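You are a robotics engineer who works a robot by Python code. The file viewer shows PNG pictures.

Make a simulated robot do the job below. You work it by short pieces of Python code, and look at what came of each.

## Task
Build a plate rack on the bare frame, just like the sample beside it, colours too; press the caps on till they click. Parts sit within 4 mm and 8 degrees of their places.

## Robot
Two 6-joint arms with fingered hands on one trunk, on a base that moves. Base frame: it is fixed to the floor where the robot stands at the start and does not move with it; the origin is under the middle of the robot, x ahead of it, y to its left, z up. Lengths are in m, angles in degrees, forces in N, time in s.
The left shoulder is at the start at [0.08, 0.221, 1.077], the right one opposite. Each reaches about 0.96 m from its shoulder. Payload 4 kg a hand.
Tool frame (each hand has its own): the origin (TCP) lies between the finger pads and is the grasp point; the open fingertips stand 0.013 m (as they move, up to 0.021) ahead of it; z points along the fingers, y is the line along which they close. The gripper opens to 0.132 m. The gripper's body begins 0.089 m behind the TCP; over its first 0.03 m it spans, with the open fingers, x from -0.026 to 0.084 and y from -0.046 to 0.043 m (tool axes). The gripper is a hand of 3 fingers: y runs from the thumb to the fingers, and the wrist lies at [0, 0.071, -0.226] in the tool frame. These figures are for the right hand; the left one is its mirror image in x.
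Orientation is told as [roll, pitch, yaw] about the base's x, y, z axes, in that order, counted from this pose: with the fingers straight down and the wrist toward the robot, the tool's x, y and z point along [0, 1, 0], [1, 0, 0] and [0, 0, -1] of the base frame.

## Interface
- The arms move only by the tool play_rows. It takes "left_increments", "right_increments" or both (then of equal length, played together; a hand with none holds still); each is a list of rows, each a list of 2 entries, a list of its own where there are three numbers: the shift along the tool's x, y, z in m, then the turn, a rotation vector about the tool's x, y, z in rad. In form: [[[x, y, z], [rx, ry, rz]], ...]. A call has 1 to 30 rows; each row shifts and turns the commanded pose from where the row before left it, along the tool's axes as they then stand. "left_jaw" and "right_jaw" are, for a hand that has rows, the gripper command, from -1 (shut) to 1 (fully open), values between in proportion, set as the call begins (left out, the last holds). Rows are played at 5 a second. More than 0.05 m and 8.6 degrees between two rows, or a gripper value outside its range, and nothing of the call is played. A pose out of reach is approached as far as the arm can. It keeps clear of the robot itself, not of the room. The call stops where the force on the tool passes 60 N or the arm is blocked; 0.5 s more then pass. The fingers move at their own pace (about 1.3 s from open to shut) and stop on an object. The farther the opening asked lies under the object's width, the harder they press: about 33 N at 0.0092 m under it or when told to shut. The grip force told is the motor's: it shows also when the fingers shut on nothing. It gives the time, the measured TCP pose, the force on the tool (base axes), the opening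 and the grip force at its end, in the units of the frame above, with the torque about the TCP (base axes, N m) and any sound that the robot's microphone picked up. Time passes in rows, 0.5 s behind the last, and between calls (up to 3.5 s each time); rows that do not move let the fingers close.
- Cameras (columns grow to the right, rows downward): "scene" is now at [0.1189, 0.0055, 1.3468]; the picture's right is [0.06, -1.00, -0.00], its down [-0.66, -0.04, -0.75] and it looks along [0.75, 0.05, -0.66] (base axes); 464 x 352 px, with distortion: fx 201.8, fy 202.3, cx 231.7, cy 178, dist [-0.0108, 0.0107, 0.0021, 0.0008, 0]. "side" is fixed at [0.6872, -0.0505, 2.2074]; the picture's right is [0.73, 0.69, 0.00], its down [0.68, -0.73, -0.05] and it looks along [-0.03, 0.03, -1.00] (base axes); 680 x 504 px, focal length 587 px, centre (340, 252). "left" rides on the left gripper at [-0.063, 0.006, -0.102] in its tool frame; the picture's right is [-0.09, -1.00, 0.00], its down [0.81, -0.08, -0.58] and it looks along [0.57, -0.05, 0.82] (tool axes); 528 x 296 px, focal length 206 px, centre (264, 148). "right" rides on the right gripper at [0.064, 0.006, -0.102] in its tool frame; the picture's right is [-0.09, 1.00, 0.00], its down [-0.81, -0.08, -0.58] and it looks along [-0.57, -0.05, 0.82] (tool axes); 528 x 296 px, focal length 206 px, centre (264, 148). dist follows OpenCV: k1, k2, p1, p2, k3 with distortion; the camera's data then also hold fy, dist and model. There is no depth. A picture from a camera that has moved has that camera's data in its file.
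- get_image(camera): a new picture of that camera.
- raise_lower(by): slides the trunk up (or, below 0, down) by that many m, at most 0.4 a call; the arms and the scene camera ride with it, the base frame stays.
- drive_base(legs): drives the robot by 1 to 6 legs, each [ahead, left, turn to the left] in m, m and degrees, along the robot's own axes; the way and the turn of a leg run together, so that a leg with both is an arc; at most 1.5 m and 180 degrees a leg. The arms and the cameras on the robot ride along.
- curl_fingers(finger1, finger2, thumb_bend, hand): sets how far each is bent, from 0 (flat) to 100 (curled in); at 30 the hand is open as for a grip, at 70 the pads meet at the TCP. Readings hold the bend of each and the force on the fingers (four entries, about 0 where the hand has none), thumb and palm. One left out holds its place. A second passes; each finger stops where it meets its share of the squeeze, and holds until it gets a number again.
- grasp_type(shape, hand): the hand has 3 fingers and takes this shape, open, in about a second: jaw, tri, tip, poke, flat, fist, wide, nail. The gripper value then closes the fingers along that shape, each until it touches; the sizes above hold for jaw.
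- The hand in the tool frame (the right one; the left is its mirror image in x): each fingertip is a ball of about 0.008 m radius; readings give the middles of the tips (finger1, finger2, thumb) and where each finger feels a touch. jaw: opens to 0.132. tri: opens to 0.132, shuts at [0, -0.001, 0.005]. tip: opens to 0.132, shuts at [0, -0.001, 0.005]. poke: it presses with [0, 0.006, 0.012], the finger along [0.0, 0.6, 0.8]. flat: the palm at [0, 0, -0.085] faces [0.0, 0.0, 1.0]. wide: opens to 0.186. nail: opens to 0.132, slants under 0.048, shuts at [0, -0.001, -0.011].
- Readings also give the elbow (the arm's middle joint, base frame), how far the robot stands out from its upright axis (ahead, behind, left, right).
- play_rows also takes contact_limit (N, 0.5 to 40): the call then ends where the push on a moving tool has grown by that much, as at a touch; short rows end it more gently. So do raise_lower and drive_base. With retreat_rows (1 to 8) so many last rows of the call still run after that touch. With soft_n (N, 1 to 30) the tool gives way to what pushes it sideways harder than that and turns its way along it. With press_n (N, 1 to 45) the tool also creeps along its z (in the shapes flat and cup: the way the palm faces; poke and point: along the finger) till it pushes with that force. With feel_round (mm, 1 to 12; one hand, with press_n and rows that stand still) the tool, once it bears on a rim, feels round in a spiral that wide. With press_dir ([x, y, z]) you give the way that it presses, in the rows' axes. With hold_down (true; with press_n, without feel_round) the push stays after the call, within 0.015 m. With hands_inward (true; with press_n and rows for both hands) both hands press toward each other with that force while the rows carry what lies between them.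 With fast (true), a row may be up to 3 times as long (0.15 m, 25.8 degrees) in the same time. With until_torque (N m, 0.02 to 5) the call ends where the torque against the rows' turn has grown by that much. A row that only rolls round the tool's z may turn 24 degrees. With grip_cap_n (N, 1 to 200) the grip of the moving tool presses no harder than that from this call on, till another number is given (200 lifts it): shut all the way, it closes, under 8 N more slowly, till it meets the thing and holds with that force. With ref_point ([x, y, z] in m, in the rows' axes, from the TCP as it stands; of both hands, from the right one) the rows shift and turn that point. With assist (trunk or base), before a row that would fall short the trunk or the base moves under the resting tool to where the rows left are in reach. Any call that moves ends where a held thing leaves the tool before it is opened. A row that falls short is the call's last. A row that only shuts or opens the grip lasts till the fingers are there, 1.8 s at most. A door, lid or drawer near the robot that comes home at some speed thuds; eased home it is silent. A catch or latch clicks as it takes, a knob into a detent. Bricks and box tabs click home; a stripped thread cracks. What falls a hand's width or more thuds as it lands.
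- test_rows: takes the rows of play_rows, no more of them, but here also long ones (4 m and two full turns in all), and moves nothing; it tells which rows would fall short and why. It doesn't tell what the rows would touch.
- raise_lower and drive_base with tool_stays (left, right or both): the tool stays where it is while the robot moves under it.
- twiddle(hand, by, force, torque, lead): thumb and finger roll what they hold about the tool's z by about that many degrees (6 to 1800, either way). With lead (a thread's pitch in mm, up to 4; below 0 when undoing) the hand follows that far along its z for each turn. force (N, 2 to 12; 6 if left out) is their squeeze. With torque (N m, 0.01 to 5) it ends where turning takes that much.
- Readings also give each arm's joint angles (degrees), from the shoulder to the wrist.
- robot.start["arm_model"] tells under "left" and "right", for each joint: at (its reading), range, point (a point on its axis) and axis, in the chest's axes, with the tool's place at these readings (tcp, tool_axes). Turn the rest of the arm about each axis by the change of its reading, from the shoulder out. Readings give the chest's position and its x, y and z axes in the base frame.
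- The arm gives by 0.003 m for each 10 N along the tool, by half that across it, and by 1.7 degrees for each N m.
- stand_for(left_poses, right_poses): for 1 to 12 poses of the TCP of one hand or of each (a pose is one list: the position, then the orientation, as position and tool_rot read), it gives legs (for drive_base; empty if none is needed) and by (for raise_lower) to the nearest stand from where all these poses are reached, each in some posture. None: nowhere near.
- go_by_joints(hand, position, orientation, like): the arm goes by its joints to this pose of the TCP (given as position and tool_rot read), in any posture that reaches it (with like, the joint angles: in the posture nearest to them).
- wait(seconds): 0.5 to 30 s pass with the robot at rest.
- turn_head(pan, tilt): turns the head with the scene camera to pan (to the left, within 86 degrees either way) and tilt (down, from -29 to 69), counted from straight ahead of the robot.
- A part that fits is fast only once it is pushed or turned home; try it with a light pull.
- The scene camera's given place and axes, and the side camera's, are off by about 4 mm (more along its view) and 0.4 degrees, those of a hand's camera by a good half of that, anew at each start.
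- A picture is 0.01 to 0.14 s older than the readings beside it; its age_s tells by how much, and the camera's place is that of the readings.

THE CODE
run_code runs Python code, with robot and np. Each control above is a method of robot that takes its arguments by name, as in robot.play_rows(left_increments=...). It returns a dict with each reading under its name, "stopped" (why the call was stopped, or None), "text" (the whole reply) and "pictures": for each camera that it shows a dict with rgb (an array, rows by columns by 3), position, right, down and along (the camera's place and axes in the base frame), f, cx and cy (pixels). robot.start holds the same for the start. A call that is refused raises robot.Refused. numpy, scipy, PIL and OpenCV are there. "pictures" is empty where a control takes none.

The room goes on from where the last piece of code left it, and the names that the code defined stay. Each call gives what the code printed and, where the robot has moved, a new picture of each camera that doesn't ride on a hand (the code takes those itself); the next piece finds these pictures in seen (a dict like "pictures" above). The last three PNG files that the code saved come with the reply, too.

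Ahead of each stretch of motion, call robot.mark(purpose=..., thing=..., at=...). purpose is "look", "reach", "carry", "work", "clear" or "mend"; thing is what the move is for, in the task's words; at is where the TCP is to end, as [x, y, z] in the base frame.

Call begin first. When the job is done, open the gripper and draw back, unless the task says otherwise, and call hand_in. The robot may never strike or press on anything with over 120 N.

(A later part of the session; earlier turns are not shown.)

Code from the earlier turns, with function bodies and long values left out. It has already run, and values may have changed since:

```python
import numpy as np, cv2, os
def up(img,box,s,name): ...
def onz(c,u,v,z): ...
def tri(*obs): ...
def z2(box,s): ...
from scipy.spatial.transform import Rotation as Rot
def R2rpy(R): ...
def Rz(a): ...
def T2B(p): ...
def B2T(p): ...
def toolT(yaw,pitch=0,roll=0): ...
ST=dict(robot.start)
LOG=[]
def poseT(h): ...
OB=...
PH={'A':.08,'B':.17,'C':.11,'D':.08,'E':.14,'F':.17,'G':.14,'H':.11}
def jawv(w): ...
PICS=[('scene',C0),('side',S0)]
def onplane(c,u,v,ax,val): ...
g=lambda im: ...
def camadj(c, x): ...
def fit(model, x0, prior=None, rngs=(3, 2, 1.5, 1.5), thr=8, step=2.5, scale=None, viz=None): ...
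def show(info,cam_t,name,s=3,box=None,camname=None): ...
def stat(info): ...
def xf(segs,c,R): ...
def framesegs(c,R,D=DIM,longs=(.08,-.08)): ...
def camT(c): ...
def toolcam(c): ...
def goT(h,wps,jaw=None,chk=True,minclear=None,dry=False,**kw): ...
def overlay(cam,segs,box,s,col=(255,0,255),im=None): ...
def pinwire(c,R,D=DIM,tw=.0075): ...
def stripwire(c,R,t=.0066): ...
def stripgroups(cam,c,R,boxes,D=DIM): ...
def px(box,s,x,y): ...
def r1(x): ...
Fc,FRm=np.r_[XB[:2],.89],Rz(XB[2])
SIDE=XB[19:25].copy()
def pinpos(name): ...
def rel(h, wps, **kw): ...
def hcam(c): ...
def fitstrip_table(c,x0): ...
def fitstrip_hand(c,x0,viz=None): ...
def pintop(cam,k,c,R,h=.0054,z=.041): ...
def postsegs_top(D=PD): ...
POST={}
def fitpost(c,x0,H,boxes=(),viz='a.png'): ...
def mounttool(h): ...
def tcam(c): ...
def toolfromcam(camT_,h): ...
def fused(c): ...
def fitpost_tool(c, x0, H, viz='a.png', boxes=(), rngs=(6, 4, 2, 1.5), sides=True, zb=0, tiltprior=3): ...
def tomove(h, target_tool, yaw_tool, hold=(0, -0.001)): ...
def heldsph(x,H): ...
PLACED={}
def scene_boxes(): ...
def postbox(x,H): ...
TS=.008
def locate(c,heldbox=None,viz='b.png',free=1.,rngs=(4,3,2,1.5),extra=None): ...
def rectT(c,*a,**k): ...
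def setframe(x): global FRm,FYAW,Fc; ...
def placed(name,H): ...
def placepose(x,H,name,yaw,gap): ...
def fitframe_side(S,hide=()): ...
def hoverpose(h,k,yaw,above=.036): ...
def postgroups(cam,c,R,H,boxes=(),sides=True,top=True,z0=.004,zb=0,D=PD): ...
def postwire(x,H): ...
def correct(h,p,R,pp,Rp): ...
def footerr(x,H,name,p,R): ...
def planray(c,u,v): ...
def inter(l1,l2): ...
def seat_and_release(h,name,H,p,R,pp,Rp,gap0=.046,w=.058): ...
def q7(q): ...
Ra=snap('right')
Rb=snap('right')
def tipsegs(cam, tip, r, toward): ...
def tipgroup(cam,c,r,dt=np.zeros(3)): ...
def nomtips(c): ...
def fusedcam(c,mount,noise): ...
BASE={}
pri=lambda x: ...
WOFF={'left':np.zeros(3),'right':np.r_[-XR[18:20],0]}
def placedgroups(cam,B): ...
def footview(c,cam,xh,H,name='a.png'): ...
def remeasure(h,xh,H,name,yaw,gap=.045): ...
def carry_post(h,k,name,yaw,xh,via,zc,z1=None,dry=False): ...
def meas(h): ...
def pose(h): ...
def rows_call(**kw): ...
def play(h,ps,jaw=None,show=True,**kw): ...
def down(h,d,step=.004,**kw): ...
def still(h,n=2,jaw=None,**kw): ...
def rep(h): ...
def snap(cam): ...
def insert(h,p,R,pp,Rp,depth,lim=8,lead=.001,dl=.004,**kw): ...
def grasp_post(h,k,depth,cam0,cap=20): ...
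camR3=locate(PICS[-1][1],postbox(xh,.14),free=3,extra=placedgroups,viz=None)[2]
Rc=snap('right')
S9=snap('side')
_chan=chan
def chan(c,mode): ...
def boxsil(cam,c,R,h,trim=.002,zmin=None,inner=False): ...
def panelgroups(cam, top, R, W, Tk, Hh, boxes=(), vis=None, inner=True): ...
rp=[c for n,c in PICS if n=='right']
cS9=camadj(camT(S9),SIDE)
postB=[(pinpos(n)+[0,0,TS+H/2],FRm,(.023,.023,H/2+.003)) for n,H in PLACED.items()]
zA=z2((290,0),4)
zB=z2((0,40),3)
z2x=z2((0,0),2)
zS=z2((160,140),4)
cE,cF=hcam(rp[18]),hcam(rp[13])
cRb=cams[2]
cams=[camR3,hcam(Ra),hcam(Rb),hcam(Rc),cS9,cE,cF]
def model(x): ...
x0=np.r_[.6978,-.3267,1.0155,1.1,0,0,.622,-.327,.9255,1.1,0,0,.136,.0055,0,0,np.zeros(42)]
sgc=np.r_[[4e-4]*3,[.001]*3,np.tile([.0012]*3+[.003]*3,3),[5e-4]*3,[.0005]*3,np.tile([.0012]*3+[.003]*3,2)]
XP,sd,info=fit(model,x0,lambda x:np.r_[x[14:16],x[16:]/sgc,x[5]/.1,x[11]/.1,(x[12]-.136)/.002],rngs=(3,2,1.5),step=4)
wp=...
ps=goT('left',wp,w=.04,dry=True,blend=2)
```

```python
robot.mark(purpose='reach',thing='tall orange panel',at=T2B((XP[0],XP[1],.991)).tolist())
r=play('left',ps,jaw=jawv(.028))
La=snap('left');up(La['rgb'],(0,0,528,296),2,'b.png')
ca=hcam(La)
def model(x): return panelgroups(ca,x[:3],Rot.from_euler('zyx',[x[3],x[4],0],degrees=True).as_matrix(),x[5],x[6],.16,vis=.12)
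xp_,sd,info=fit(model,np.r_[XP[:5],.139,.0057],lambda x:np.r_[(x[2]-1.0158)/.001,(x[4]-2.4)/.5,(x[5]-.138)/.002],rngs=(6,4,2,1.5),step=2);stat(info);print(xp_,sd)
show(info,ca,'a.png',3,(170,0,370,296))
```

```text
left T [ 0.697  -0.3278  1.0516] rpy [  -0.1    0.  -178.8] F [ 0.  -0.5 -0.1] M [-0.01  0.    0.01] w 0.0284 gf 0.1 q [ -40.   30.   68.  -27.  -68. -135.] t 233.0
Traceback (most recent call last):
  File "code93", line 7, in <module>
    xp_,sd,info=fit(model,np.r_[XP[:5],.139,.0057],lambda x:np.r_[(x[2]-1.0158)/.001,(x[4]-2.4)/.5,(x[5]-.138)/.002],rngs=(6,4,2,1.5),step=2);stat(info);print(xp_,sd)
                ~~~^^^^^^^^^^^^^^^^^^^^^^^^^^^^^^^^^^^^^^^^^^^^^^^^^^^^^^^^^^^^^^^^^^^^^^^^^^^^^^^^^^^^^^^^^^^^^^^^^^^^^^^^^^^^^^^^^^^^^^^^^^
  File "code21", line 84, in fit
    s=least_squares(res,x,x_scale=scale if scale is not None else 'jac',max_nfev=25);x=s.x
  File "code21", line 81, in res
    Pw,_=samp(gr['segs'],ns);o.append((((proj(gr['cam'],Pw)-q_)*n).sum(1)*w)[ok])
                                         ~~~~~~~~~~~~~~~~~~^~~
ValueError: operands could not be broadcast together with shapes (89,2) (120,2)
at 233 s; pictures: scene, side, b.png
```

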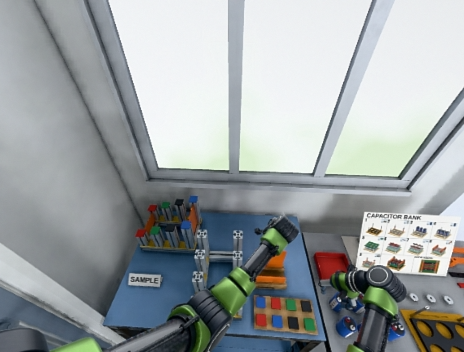

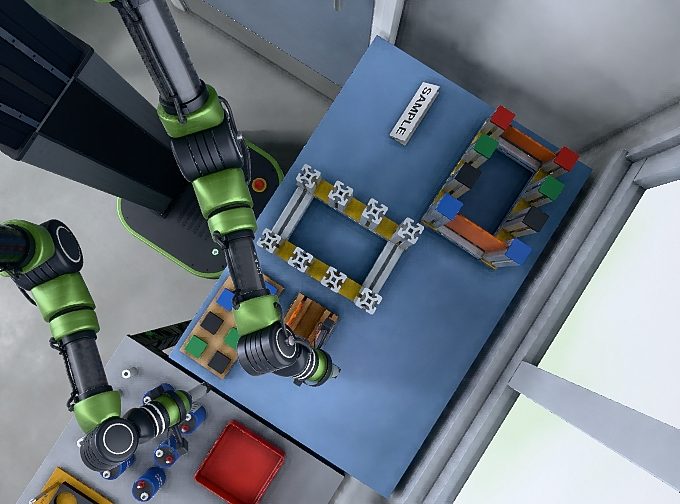

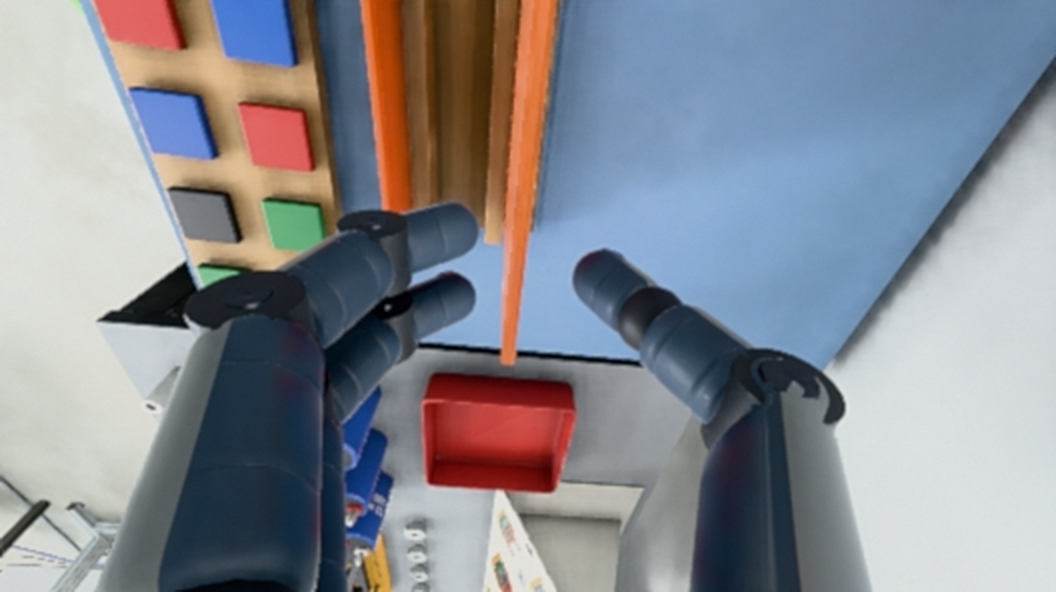

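```python
def paneledge(cam,top,R,W,Tk,Hh,vis=None,boxes=(),bottom=True,ylim=None):
    # left hand camera looking along the panel; own x away from the robot, y to the left, z up
    t,w=Tk/2,W/2;yl=w-.004 if ylim is None else ylim;L_=Hh if vis is None else vis
    S=[((t,-w+.002,0),(t,yl,0)),((-t+.001,-w,0),(t-.001,-w,0)),((-t+.001,-w,0),(t-.001,-w,0)),((-t,-w,-.004),(-t,-w,-L_+.004))];I=[(-1,0,0),(0,1,0),(0,1,0),(1,0,0)]
    if vis is None and bottom:S.append(((-t,-w+.004,-Hh),(-t,yl,-Hh)));I.append((1,0,0))
    return [dict(cam=cam,segs=xf(S,top,R),inside=[R@np.array(v,float) for v in I],mode='r',boxes=list(boxes),thr=10),
            dict(cam=cam,segs=xf([((-t,-w+.002,0),(-t,yl,0))],top,R),inside=None,mode='c',boxes=list(boxes),w=.5,thr=4)]
def model(x): return paneledge(ca,x[:3],Rot.from_euler('zyx',[x[3],x[4],0],degrees=True).as_matrix(),.138,x[5],.16,vis=.12)
xp_,sd,info=fit(model,np.r_[XP[:5],.0057],lambda x:np.r_[(x[2]-1.0158)/.001,(x[4]-2.4)/.5],rngs=(6,4,2,1.5),step=2);stat(info);print(xp_,sd)
show(info,ca,'a.png',5,(220,0,320,200));print(toolfromcam(ca,'left')[0])
```

```text
fit: 112/0.27 76/0.24
[ 0.6954 -0.3248  1.0158  0.5469  1.7062  0.0061] [0.0001 0.001  0.001  0.0688 0.1365 0.0001]
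[ 0.6959 -0.3277  1.0517]
at 233 s; pictures: a.png
```

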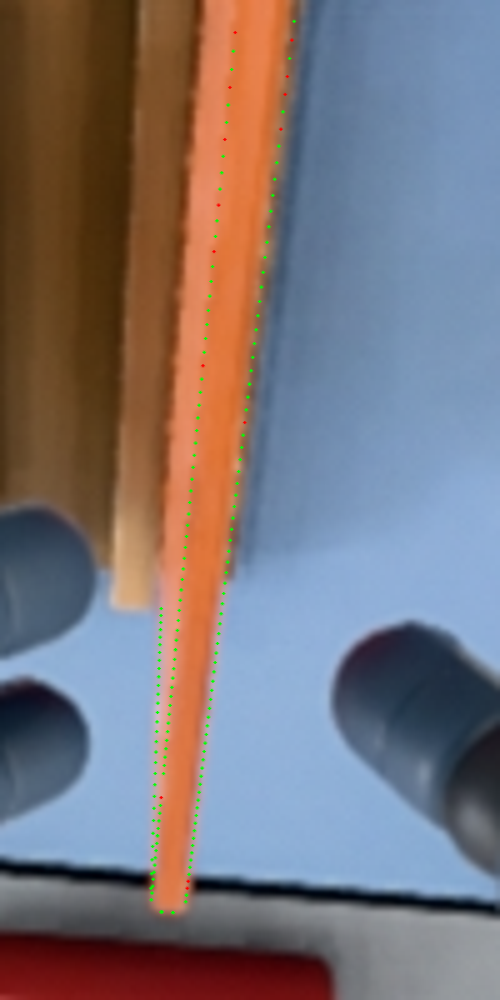

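```python
pc,Rc_=toolfromcam(ca,'left');d=np.array([.6948-pc[0],-.3262-pc[1],0]);dz=.991-pc[2];a=(0,0,-.45)
r=rel('left',[(d+[0,0,dz*.3],a),(d+[0,0,dz],a)],dl=.025,blend=1)
c=snap('left');up(c['rgb'],(0,0,528,296),2,'b.png')
def fitpanel_tool(c,x0,W,Hh,vis=None,viz='a.png',rngs=(6,4,2,1.5),pri=None):
    ct=tcam(c);Q=np.array([[0,-1,0],[-1,0,0],[0,0,-1.]])  # panel axes in the tool frame
    def model(x): return paneledge(ct,x[:3],Rot.from_rotvec(np.radians(x[3:6])).as_matrix()@Q,W,.006,Hh,vis=vis)
    xx,sd,info=fit(model,x0,lambda x:np.r_[(x[2]-x0[2])/.001,(x[4]-x0[4])/.7,(x[3]-x0[3])/5],rngs=rngs,step=2);stat(info)
    if viz:show(info,ct,viz,4,(200,0,340,250))
    return xx,sd
xt,sd=fitpanel_tool(c,[0,0,-.025,-1.7,0,0],.138,.16,vis=.11);print(xt,sd)
if abs(xt[1])<.003 and abs(xt[0])<.005:
    r=still('left',1,jaw=-1,grip_cap_n=20);print(ST.get('left_touch'),ST['left_fingertips'])
    robot.mark(purpose='carry',thing='tall orange panel',at=T2B((.731,-.0985,1.033)).tolist())
    p,R=poseT('left');OB.pop('panT')
    r=goT('left',[(p+[0,0,.10],R)],dl=.025);print(ST.get('left_touch'),ST['left_fingertips'])
    Lb=snap('left');up(Lb['rgb'],(0,0,528,296),2,'b.png')
```

```text
left T [ 0.6984 -0.3255  0.9901] rpy [  -0.2   -0.1 -179.3] F [1.  0.2 0.2] M [ 0.01 -0.01 -0.03] w 0.0284 gf 0.2 q [ -40.   30.   58.  -29.  -59. -131.] t 234.6
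fit: 96/0.14 74/0.53
[ 0.0077  0.0001 -0.0234 -1.5067  0.5314 -0.0044] [0.0022 0.0001 0.0007 0.1245 0.6315 0.0799]
at 235 s; pictures: scene, side, b.png, a.png
```

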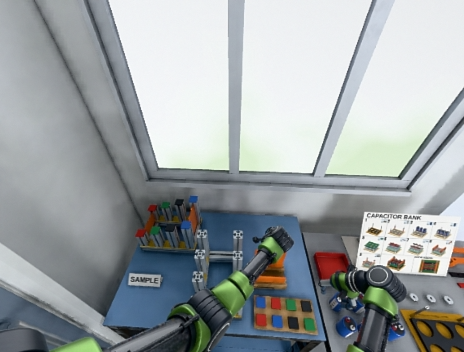

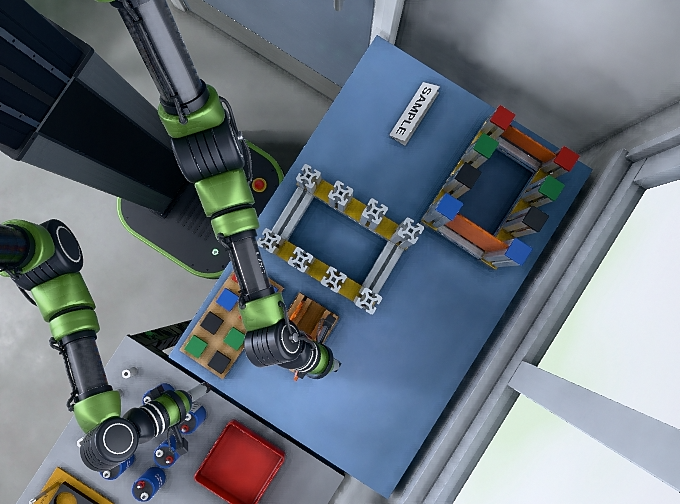

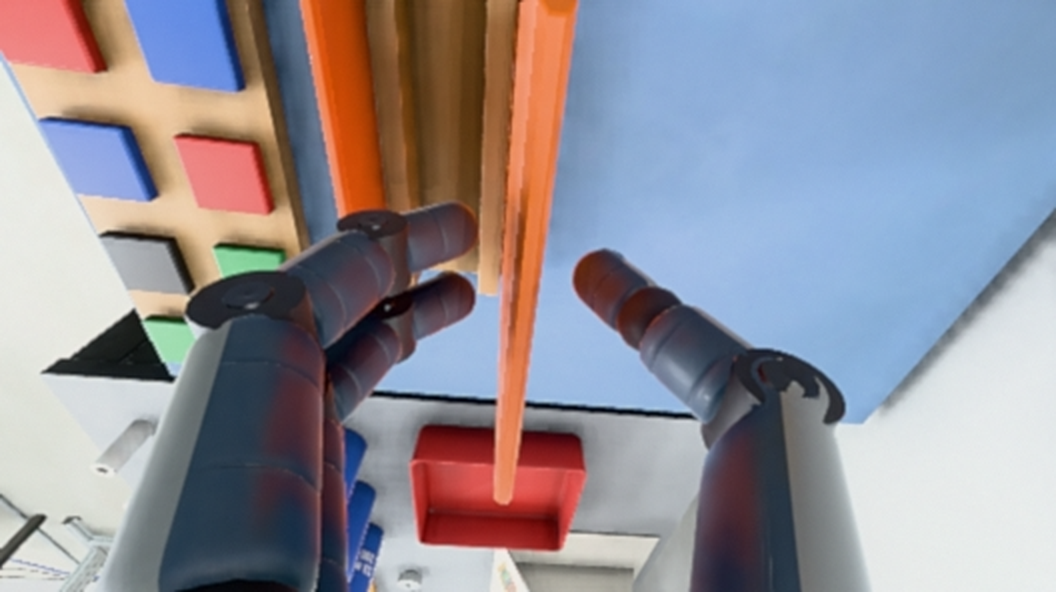

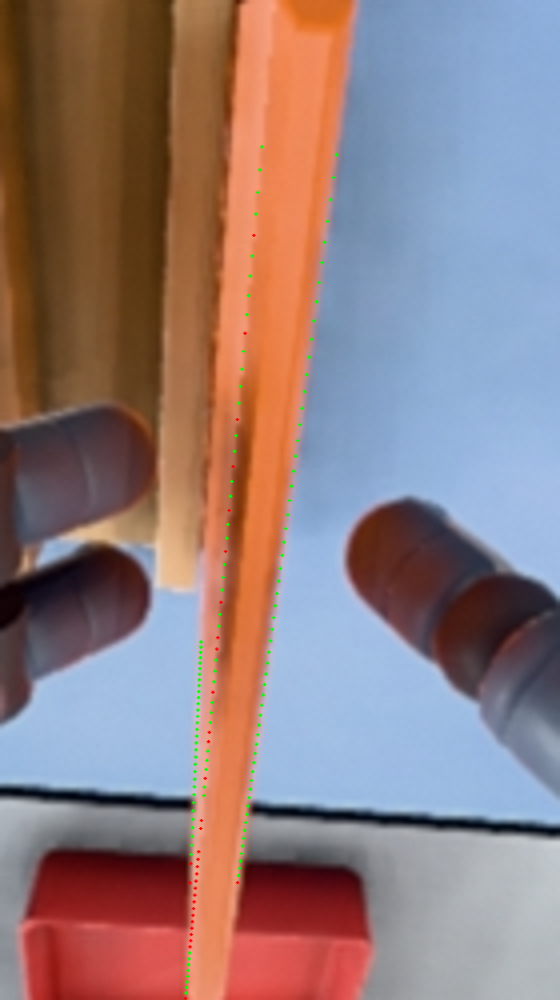

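```python
ct=tcam(c);print(onplane(ct,552/2-.5,7/2-.5,2,-.0245),onplane(ct,503/2-.5,503/2-.5,2,-.0245))
r=still('left',1,jaw=-1,grip_cap_n=20);print(ST.get('left_touch'),ST['left_fingertips'])
robot.mark(purpose='carry',thing='tall orange panel',at=T2B((.731,-.0985,1.033)).tolist())
p,R=poseT('left');OB.pop('panT')
r=goT('left',[(p+[0,0,.12],R)],dl=.025);print(ST.get('left_touch'),ST['left_fingertips'])
Lb=snap('left');up(Lb['rgb'],(0,0,528,296),2,'b.png');up(Lb['rgb'],(220,0,320,260),4,'a.png')
Rd=snap('right');Cb=snap('scene');up(Cb['rgb'],(220,210,320,310),8,'c.png')
```

```text
[-0.0654  0.001  -0.0245] [ 0.0701 -0.0004 -0.0245]
left T [ 0.6975 -0.3264  0.9887] rpy [  -0.3   -0.1 -179.3] F [-0.3 -0.6  1.2] M [ 0.01  0.05 -0.02] w 0.0024 gf 19.8 q [ -40.   30.   57.  -29.  -59. -131.] t 236.2
[[-0.0123, 0.0039, 0.0047], [0.0121, 0.0042, 0.0047], [-0.0002, -0.0017, 0.0034]] [[-0.0118, 0.0091, 0.0053], [0.0118, 0.0086, 0.0053], [-0.0001, -0.0081, 0.0036]]
rows 7 joint margin (np.float64(31.6), 'j7', 6) max dq 4 q end [ -39.   31.   76.  -25.  -76. -140.] | clear: hand-PR4 56mm@0, hand-PR3 72mm@0, hand-panS 84mm@0, hand-holder 98mm@0, hand-PR2 117mm@0, hand-top 133mm@0
left T [ 0.6972 -0.328   1.1102] rpy [  -0.2    0.  -179.3] F [ 0.4 -0.8 -1.5] M [ 0.01 -0.01  0.04] w 0.0024 gf 20.1 q [ -40.   31.   77.  -26.  -76. -140.] t 238.2
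[[-0.0107, 0.0044, 0.0051], [0.012, 0.0042, 0.0043], [0.0006, -0.0021, 0.0039]] [[-0.0118, 0.0091, 0.0053], [0.0118, 0.0086, 0.0053], [-0.0001, -0.0081, 0.0036]]
at 238 s; pictures: scene, side, b.png, a.png, c.png
```

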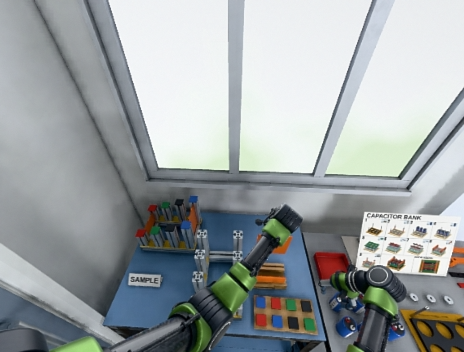

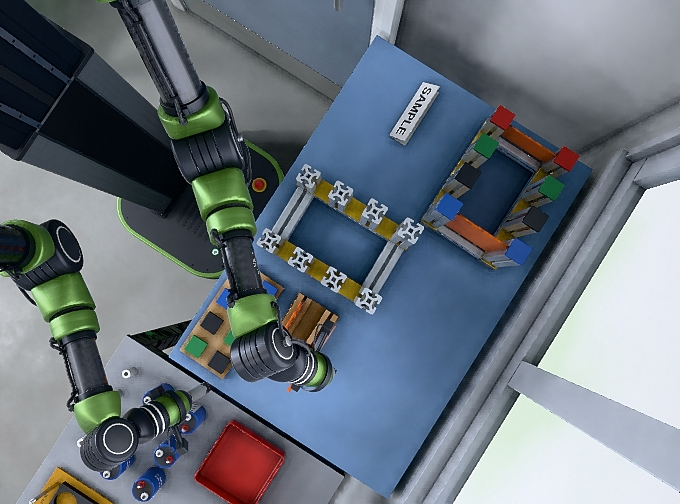

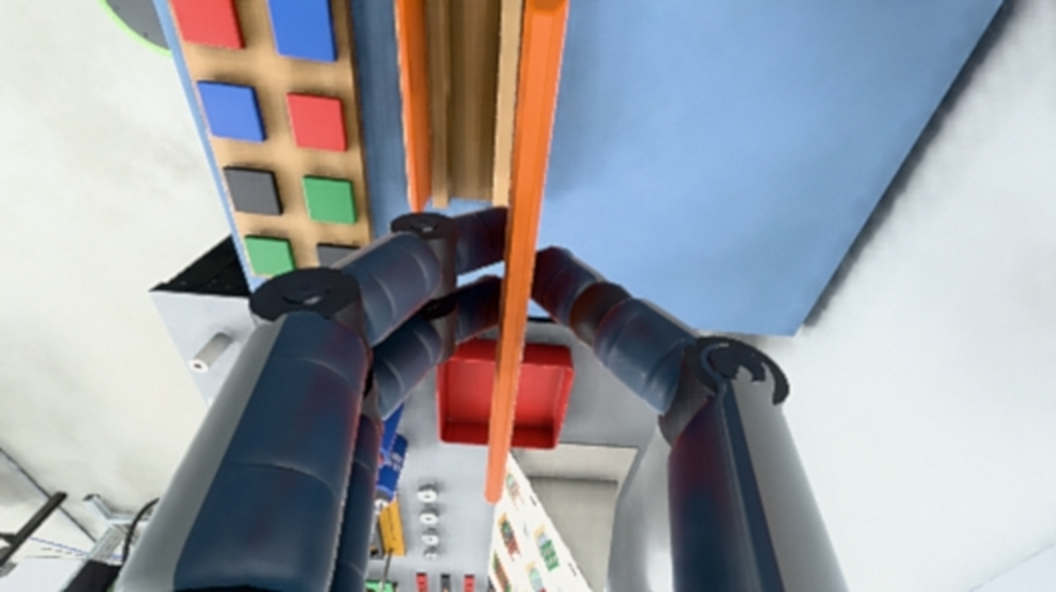

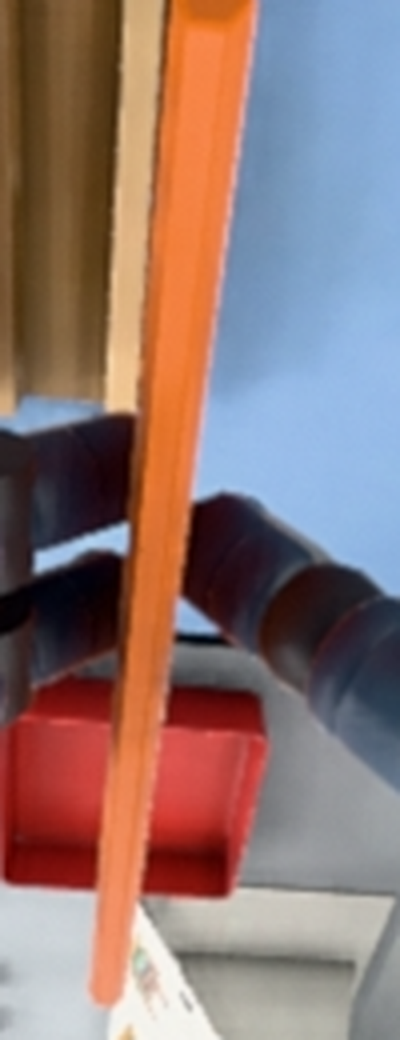

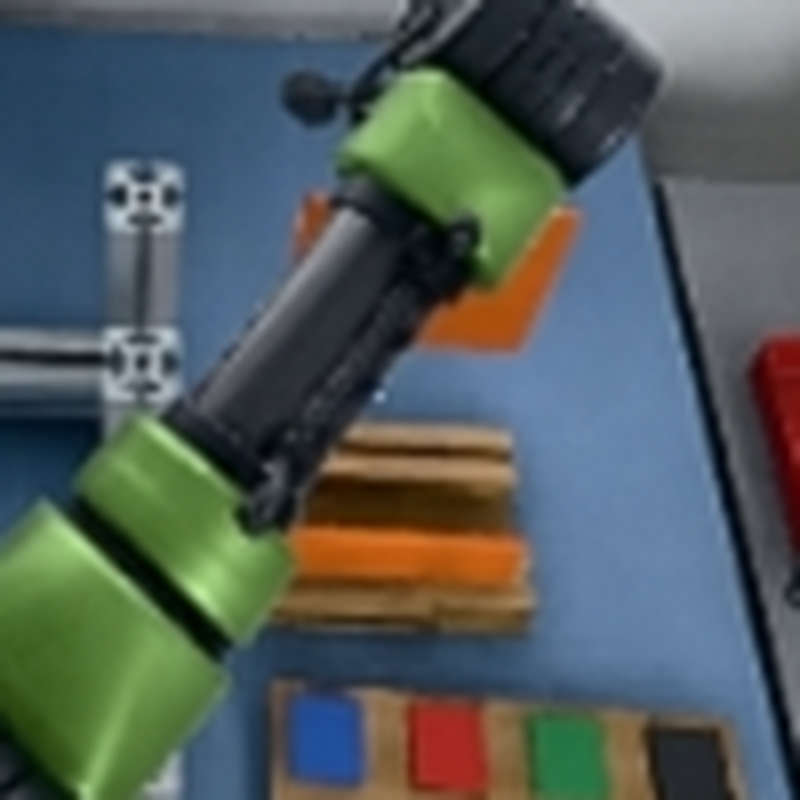

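```python
up(Rd['rgb'],(0,0,528,296),2,'a.png');Sb=snap('side');up(Sb['rgb'],(260,310,360,410),9,'b.png')
```

```text
at 238 s; pictures: a.png, b.png
```

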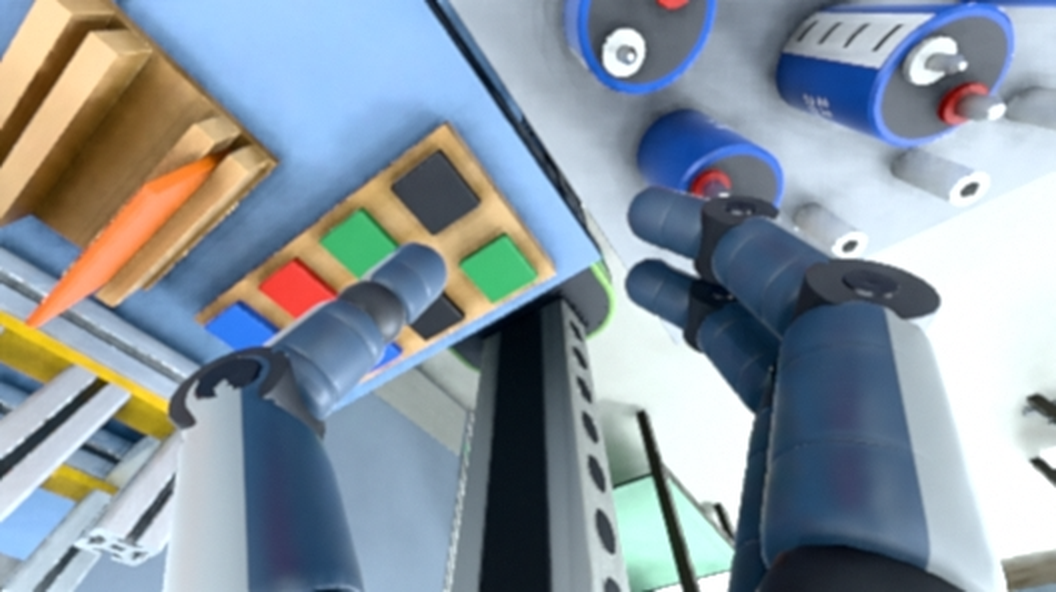

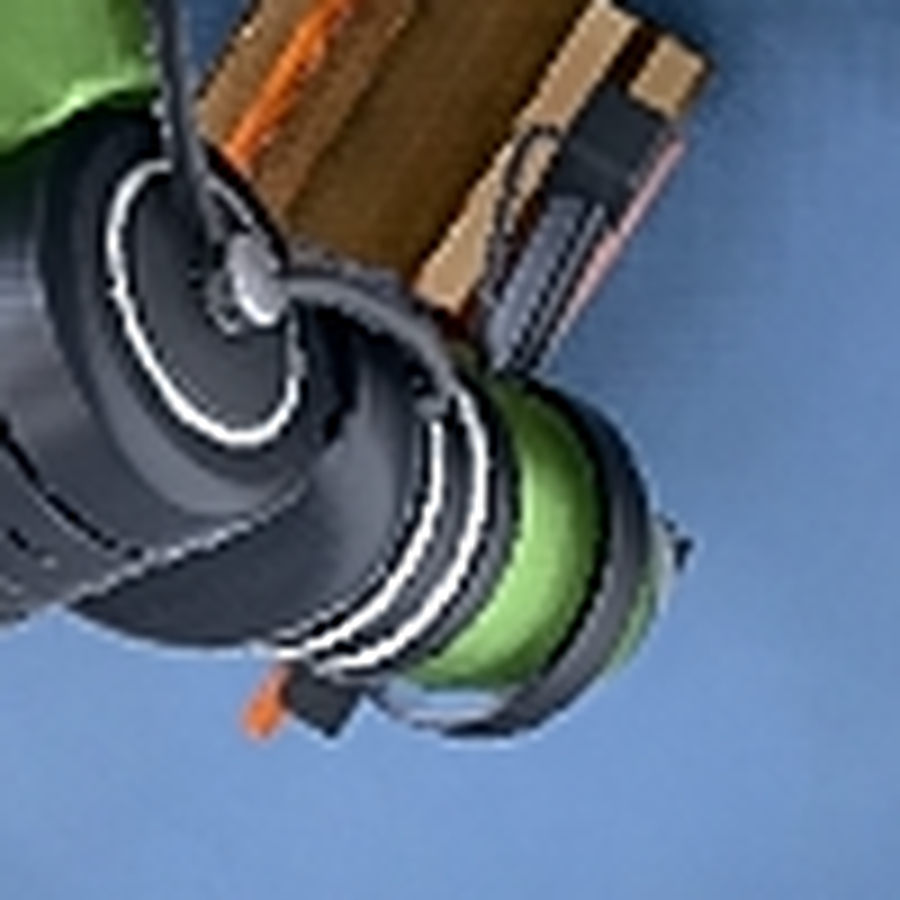

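```python
csb=camadj(camT(Sb),SIDE);z9=z2((260,310),9);pT,RT_=fused(Lb);print('tool',pT,R2rpy(RT_))
print('bottom-left far corner',onz(csb,*z9(685,146),pT[2]-.135),onz(csb,*z9(562,345),pT[2]-.135),'top right',onz(csb,*z9(257,735),pT[2]+.025))
ct=tcam(Lb)
for n,(x_,y_) in dict(far0=(568,20),near0=(523,20),far1=(501,497),near1=(485,497),left=(545,8),right=(493,502)).items():print(n,onplane(ct,x_/2-.5,y_/2-.5,2,-.0255))
# calibrate the scene camera against the posts' tops and caps
ccb=camT(Cb);z8=z2((220,210),8)
print('scene R4,R3 tops',onz(ccb,*z8(143,197),1.068),pinpos('R4'),onz(ccb,*z8(143,363),1.038),pinpos('R3'))
print('scene corners: TL',onz(ccb,*z8(303,193),pT[2]+.025),'TR',onz(ccb,*z8(582,212),pT[2]+.025),'BR',onz(ccb,*z8(522,350),pT[2]-.135))
```

```text
tool [ 0.6972 -0.3272  1.1102] [  -0.1809   -0.0036 -179.3311]
bottom-left far corner [ 0.71   -0.2607  0.9752] [ 0.711  -0.3149  0.9752] top right [ 0.6962 -0.3958  1.1352]
far0 [-0.0641 -0.0014 -0.0255]
near0 [-0.0634  0.005  -0.0255]
far1 [ 0.0647  0.0006 -0.0255]
near1 [ 0.0652  0.0057 -0.0255]
left [-0.0652  0.002  -0.0255]
right [ 0.068   0.003  -0.0255]
scene R4,R3 tops [ 0.7349 -0.1774  1.068 ] [ 0.7333 -0.1785  0.89  ] [ 0.6543 -0.1809  1.038 ] [ 0.6534 -0.1811  0.89  ]
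scene corners: TL [ 0.6982 -0.2584  1.1352] TR [ 0.6956 -0.3972  1.1352] BR [ 0.7081 -0.3965  0.9752]
at 238 s; pictures: none, as the robot has not moved
```

```python
TOP={}
for n,H in PLACED.items():
    q_=pinpos(n);xx,sd,info=fit(lambda x:postgroups(cS9,np.r_[x[:2],.898+H],Rz(x[2]),H,sides=False),[q_[0],q_[1],FYAW],None,rngs=(1.5,1,1),step=.8)
    TOP[n]=xx;print(n,np.round((xx[:2]-q_[:2])*1e3,1),round(xx[2]-FYAW,1))
Qp=np.array([[0,-1,0],[-1,0,0],[0,0,-1.]])
def panelpose(x,Hh,a,b,gap):
    # tool pose that holds the panel upright between posts a and b, its lower edge 'gap' over their tops
    A,B=TOP[a][:2],TOP[b][:2];mid=(A+B)/2;yaw=np.degrees(np.arctan2(-(A-B)[0],(A-B)[1]))
    Rh=Rot.from_rotvec(np.radians(x[3:6])).as_matrix();R=toolT(180+yaw)@Rh.T
    return np.r_[mid,.898+PLACED[a]+gap]-R@(x[:3]+Rh@[0,0,Hh]),R
def panelsph(x,Hh):
    Rh=Rot.from_rotvec(np.radians(x[3:6])).as_matrix()
    return np.array([np.r_[x[:3]+Rh@[a,0,z],.003] for a in np.linspace(-.065,.065,12) for z in np.linspace(.003,Hh-.003,12)])
xh=np.array([.0015,.0024,-.0255,4.3,0,.6])
pp,Rp=panelpose(xh,.16,'L4','R4',.010);print(pp,R2rpy(Rp))
p,R=poseT('left')
wp=[((p[0]+.005,p[1],1.238),R),((pp[0],pp[1]-.02,1.238),Rp),(pp,Rp)]
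ps=goT('left',wp,held=panelsph(xh,.16),w=.01,dry=True,blend=1.6,dl=.03)
```

```text
R1 [ 0.2 -0.7] -0.0
R2 [ 0.2 -0.6] 0.0
R4 [ 0.5 -0.5] 0.1
L1 [ 0.5 -0.8] -0.1
L2 [ 0.4 -0.2] 0.1
L3 [ 0.4 -0.2] -0.0
L4 [ 0.3 -0.6] 0.3
R3 [ 0.2 -0.1] 0.0
[ 0.7316 -0.0975  1.2124] [  -0.0226   -4.2999 -177.4942]
rows 15 joint margin (np.float64(5.9), 'j7', 14) max dq 4 q end [ -15.   28.  100.  -10.  -94. -166.] | clear: held-PR4 10mm@14, held-PL4 10mm@14, held-PR3 66mm@0, held-PL3 71mm@14, held-sample 85mm@14, held-holder 98mm@0
at 238 s; pictures: none, as the robot has not moved
```

```python
r=play('left',ps)
Lc=snap('left');Sc=snap('side');Cc=snap('scene')
up(Lc['rgb'],(0,0,528,296),2,'a.png');up(Sc['rgb'],(345,205,445,325),8,'b.png');up(Cc['rgb'],(180,185,260,265),10,'c.png')
```

```text
left T [ 0.7314 -0.0944  1.2131] rpy [   0.4   -4.4 -177.6] F [ 0.2 -0.  -0.1] M [-0.01 -0.03  0.02] w 0.0026 gf 19.4 q [ -15.   28.  101.  -10.  -94. -166.] t 241.6
at 242 s; pictures: scene, side, a.png, b.png, c.png
```

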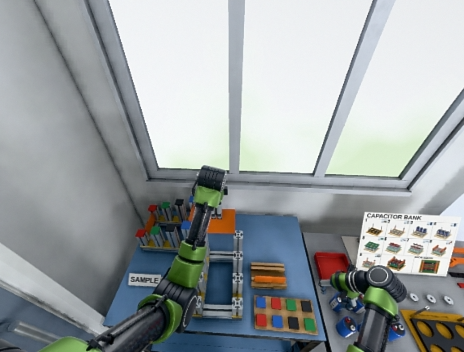

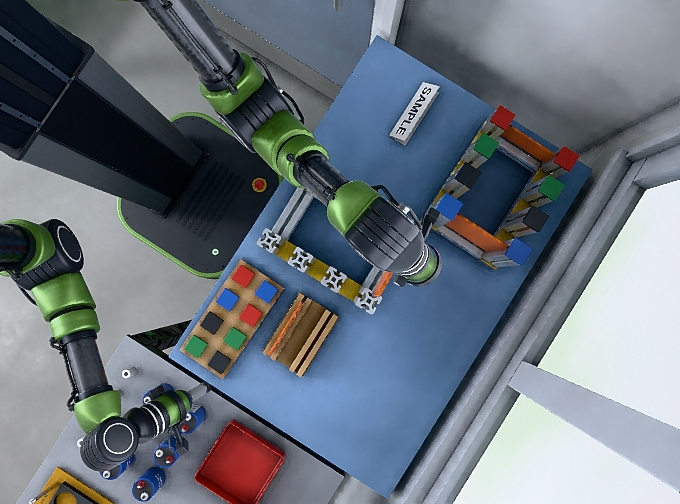

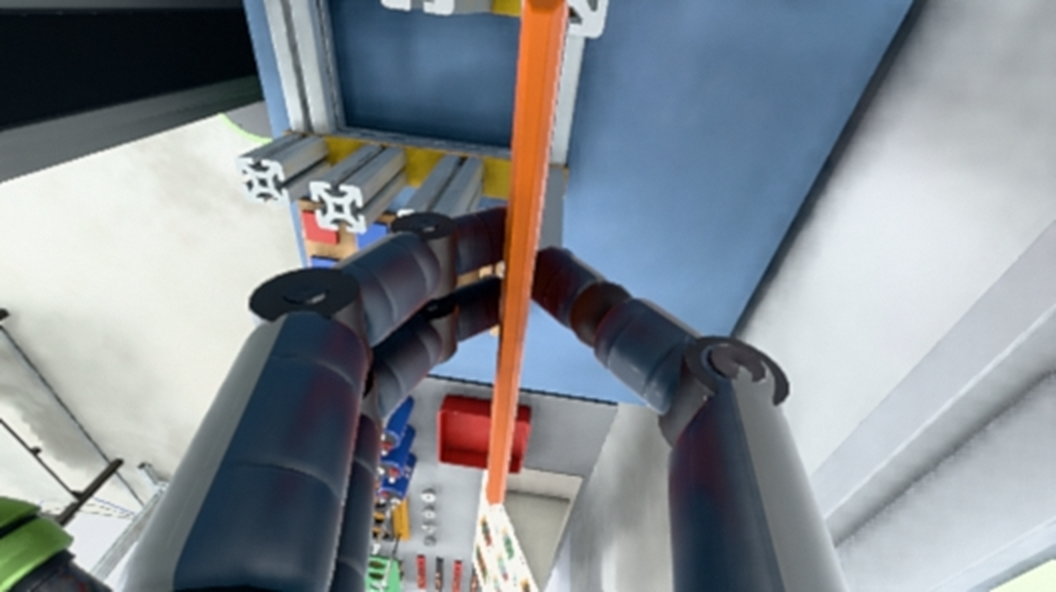

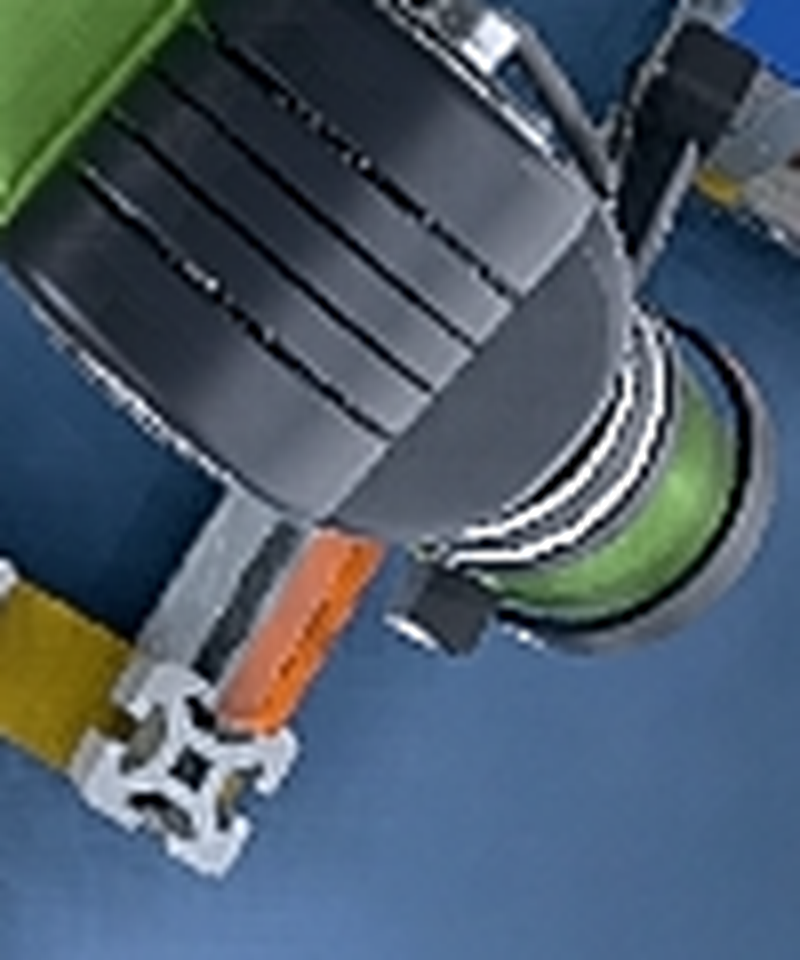

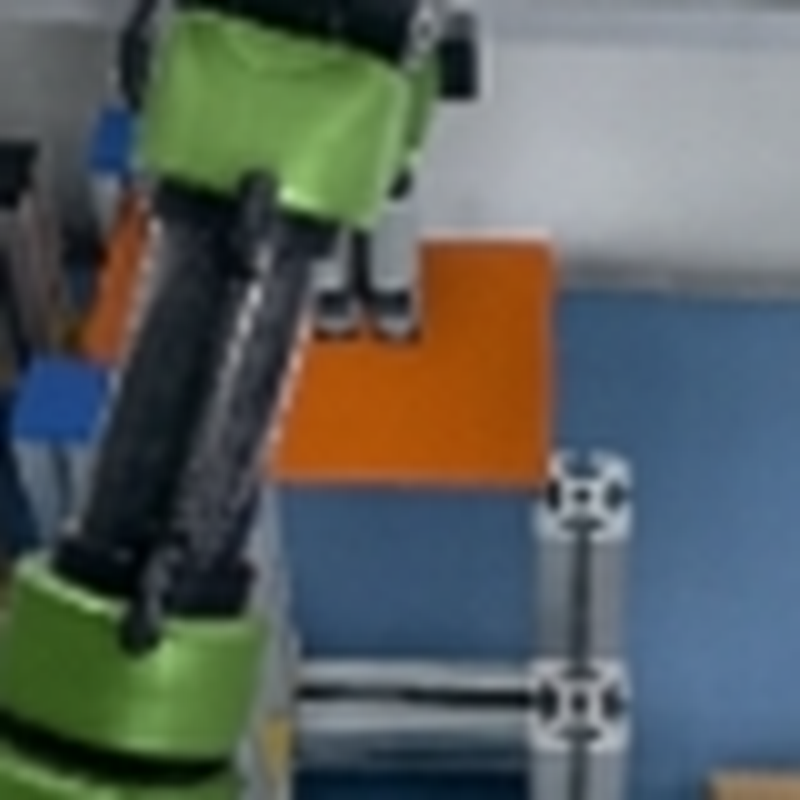

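```python
def topgroups(cam,names,B=()):
    G=[]
    for n in names:
        G+=postgroups(cam,np.r_[TOP[n][:2],.898+PLACED[n]],Rz(TOP[n][2]),PLACED[n],B,sides=False)
    return G
def lcam(c,x):
    p0,R0_=fused(c);t=tcam(c);R=Rot.from_rotvec(np.radians(x[3:6])).as_matrix()@R0_;p=p0+x[:3];d=dict(BASE[id(c)]);d['position']=p+R@t['position']
    for k in('right','down','along'):d[k]=R@t[k]
    return d,p,R
def prep(c):
    BASE[id(c)]=camT(c)
    for m in 'gycr':chan(BASE[id(c)],m)
    return BASE[id(c)]
prep(Lc);csc=camadj(prep(Sc),SIDE);ccc=prep(Cc)
pT,RT_=fused(Lc);Rh=Rot.from_rotvec(np.radians(xh[3:6])).as_matrix();W_,Hh=.136,.16
def model(x):
    top=x[:3];Rp_=Rot.from_rotvec(np.radians(x[3:6])).as_matrix();cl,_,_=lcam(Lc,x[6:12]);cs_=camadj(ccc,x[12:18]);t,w=.003,x[18]/2
    pb=[(top-Rp_@[0,0,Hh/2],Rp_,(.006,.072,Hh/2+.003))]
    G=topgroups(cl,['R1','R2','L4','L3'],pb)+topgroups(cs_,['R1','R2','R3'])
    s,n=framesegs(Fc,FRm,longs=());G.append(dict(cam=cl,segs=s[2:],inside=n[2:],mode='g',boxes=postB,w=.5))
    def E(cam,S,I,w_=1):G.append(dict(cam=cam,segs=xf(S,top,Rp_),inside=[Rp_@np.array(v,float) for v in I],mode='r',thr=10,w=w_))
    E(cl,[((-t,-w+.002,-.001),(-t,w-.006,-.001)),((t,-w+.002,-.001),(t,-.01,-.001)),((-.002,-w,-.0005),(.002,-w,-.0005))],[(1,0,0),(-1,0,0),(0,1,0)])
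    E(csc,[((-t,-w+.003,-Hh),(-t,-w+.05,-Hh)),((t,-w+.003,0),(t,-w+.04,0)),((-t,-w,-.01),(-t,-w,-Hh+.02))],[(1,0,0),(-1,0,0),(0,1,0)],1.5)
    E(cs_,[((-t,-w,-.01),(-t,-w,-Hh+.02)),((-t,-w+.01,-Hh),(-t,w-.01,-Hh)),((t,-w+.005,0),(t,-w+.04,0))],[(0,1,0),(0,0,1),(0,0,-1)],.8)
    return G
x0=np.r_[pT+RT_@xh[:3],Rot.from_matrix(RT_@Rh@Qp).as_rotvec(degrees=True),np.zeros(12),.136]
XQ,sd,info=fit(model,x0,lambda x:np.r_[x[6:9]/.0012,x[9:12]/.15,x[12:15]/.005,x[15:18]/.007,(x[18]-.136)/.001,(x[2]-x0[2]-x[8])/.001],rngs=(4,3,2,1.5),step=1.5);stat(info);print(x0[:6]);print(XQ);print(sd[:6])
def panelreport(X,Hh,a,b,W=.136):
    Rp_=Rot.from_rotvec(np.radians(X[3:6])).as_matrix()
    for n,sg_ in((a,1),(b,-1)):
        cnr=X[:3]+Rp_@[0,sg_*W/2,-Hh];tgt=np.r_[TOP[n][:2],.898+PLACED[n]]+FRm@[0,-sg_*(.08-W/2),0];print(n,'corner off (mm)',np.round((cnr-tgt)*1e3,1))
panelreport(XQ,.16,'L4','R4')
show(info,csc,'a.png',14,(355,255,405,315));show(info,BASE[id(Lc)],'b.png',3,(100,0,340,260));show(info,ccc,'c.png',8,(190,195,260,320))
```

```text
fit: 44/0.19 60/0.23 12/0.10 13/0.11 28/0.19 24/0.13 24/0.24 82/0.12 81/0.29 32/0.06 35/0.15
[ 0.73   -0.0952  1.2384 -0.4282  0.0343  1.746 ]
[ 0.7297 -0.0982  1.2372  0.8169 -0.4844  2.2808 -0.0005  0.0001 -0.0011  0.1135  0.0418  0.033   0.0014  0.0013  0.0045 -0.0018 -0.0009 -0.0004  0.136 ]
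[0.0002 0.001  0.0007 0.641  0.0807 0.0924]
L4 corner off (mm) [-0.6  3.2 10.2]
R4 corner off (mm) [0.2 3.2 8.2]
at 242 s; pictures: a.png, b.png, c.png
```

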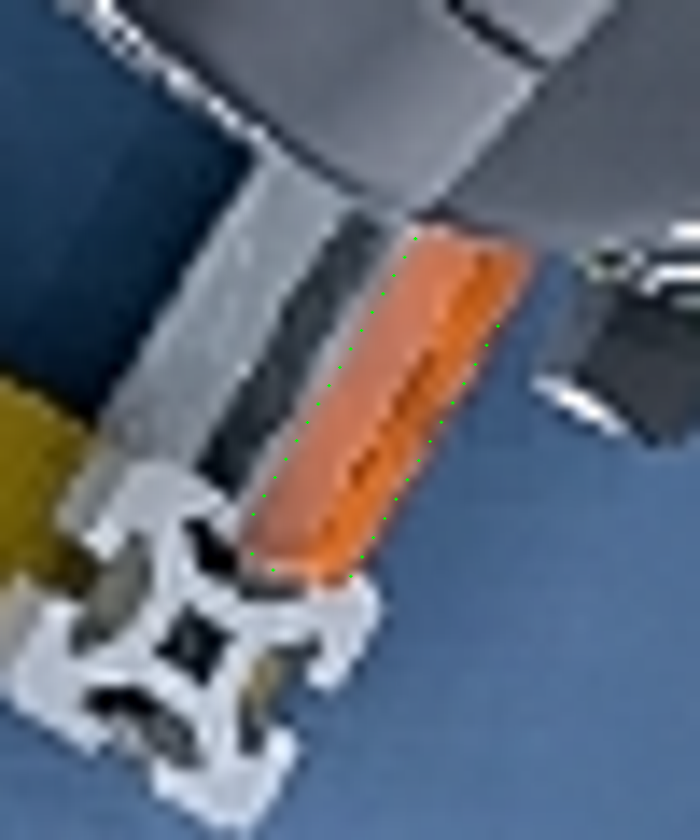

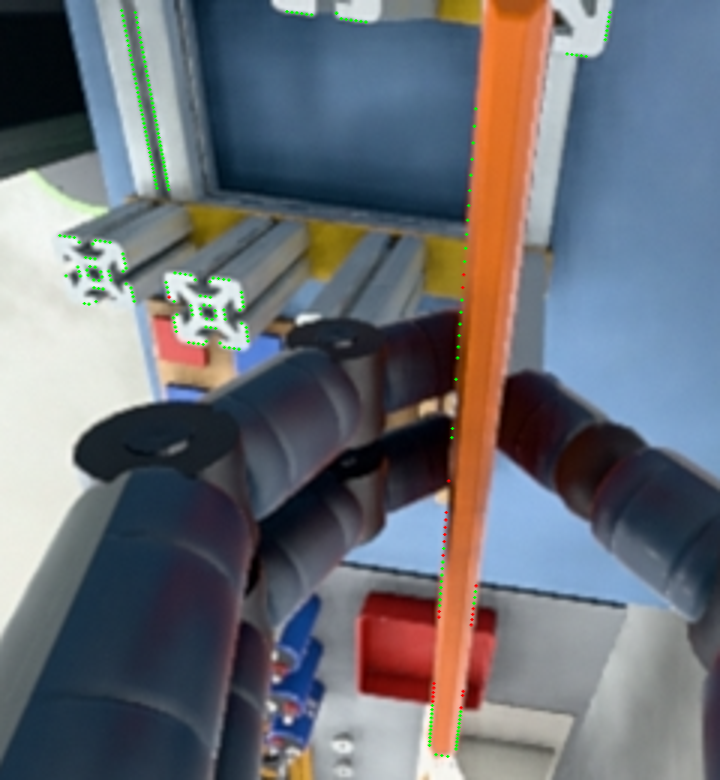

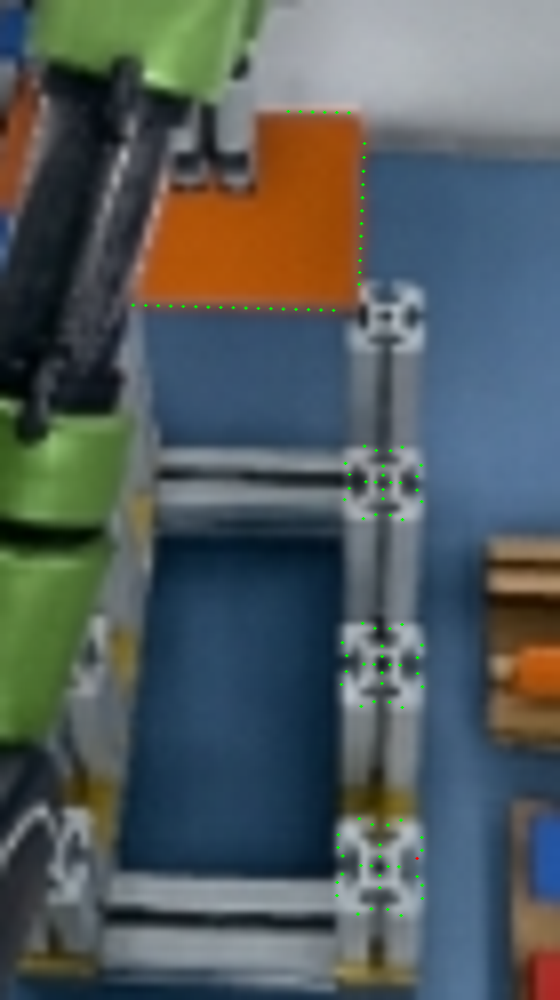

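```python
import inspect
print(poseT('left'))
print(XQ)
print(TOP, PLACED)
panelreport(XQ,.16,'L4','R4')
```

```text
(array([ 0.7315, -0.0963,  1.2127]), array([[ 0.0433, -0.9962, -0.0754],
       [-0.9991, -0.043 , -0.0051],
       [ 0.0018,  0.0755, -0.9971]]))
[ 0.7297 -0.0982  1.2372  0.8169 -0.4844  2.2808 -0.0005  0.0001 -0.0011  0.1135  0.0418  0.033   0.0014  0.0013  0.0045 -0.0018 -0.0009 -0.0004  0.136 ]
{'R1': array([ 0.4936, -0.1869,  1.8395]), 'R2': array([ 0.5736, -0.1843,  1.8742]), 'R4': array([ 0.7338, -0.179 ,  1.9374]), 'L1': array([ 0.4888, -0.0271,  1.7648]), 'L2': array([ 0.5686, -0.024 ,  1.9522]), 'L3': array([ 0.6487, -0.0213,  1.8168]), 'L4': array([ 0.7285, -0.0191,  2.1428]), 'R3': array([ 0.6535, -0.1812,  1.8685])} {'R1': 0.08, 'R2': 0.11, 'R4': 0.17, 'L1': 0.08, 'L2': 0.11, 'L3': 0.14, 'L4': 0.17, 'R3': 0.14}
L4 corner off (mm) [-0.6  3.2 10.2]
R4 corner off (mm) [0.2 3.2 8.2]
at 242 s; pictures: none, as the robot has not moved
```

```python
print(WOFF)
for L in LOG[-5:]:
    print(L['time_s'],np.round(B2T(np.array(L['left_position'] if 'left_position' in L else [0,0,0])),4))
print([k for k in ST])
rep('left')
S=snap('side');Sc=snap('scene');Lc=snap('left')
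up(S['rgb'],(250,130,450,330),4,'a.png');up(Sc['rgb'],(140,60,340,260),4,'b.png');up(Lc['rgb'],(0,0,528,296),2,'c.png')
```

```text
{'left': array([0., 0., 0.]), 'right': array([0.0017, 0.0028, 0.    ])}
233.0 [ 0.697  -0.3278  1.0516]
234.6 [ 0.6984 -0.3255  0.9901]
236.2 [ 0.6975 -0.3264  0.9887]
238.2 [ 0.6972 -0.328   1.1102]
241.6 [ 0.7314 -0.0944  1.2131]
['stopped', 'text', 'time_s', 'left_position', 'left_tool_rot', 'left_ft_force', 'left_moment', 'left_grip_width', 'left_finger_force', 'left_shape', 'left_bend', 'left_finger forces', 'left_fingertips', 'left_joint angles', 'left_elbow', 'right_position', 'right_tool_rot', 'right_ft_force', 'right_moment', 'right_grip_width', 'right_finger_force', 'right_shape', 'right_bend', 'right_finger forces', 'right_fingertips', 'right_joint angles', 'right_elbow', 'trunk travel left (down, up)', 'robot x, y, heading', 'stands out', 'chest position', 'chest axes', 'head pan, tilt', 'pictures', 'arm_model', "left joints allow a turn about the tool's z of", 'stopped in row 13 (left hand)', 'left hand out of reach, approached as far as the arm can', 'left_mean force', 'right_mean force', 'stopped in row 17 (left hand)', 'stopped in row 7 (left hand)', 'stopped in row 15 (left hand)', 'stopped in row 14 (left hand)', "right joints allow a turn about the tool's z of", 'stopped in row 14 (right hand)', 'stopped in row 15 (right hand)', 'left_touch']
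left T [ 0.7314 -0.0944  1.2131] rpy [   0.4   -4.4 -177.6] F [ 0.2 -0.  -0.1] M [-0.01 -0.03  0.02] w 0.0026 gf 19.4 q [ -15.   28.  101.  -10.  -94. -166.] t 241.6
at 242 s; pictures: a.png, b.png, c.png
```

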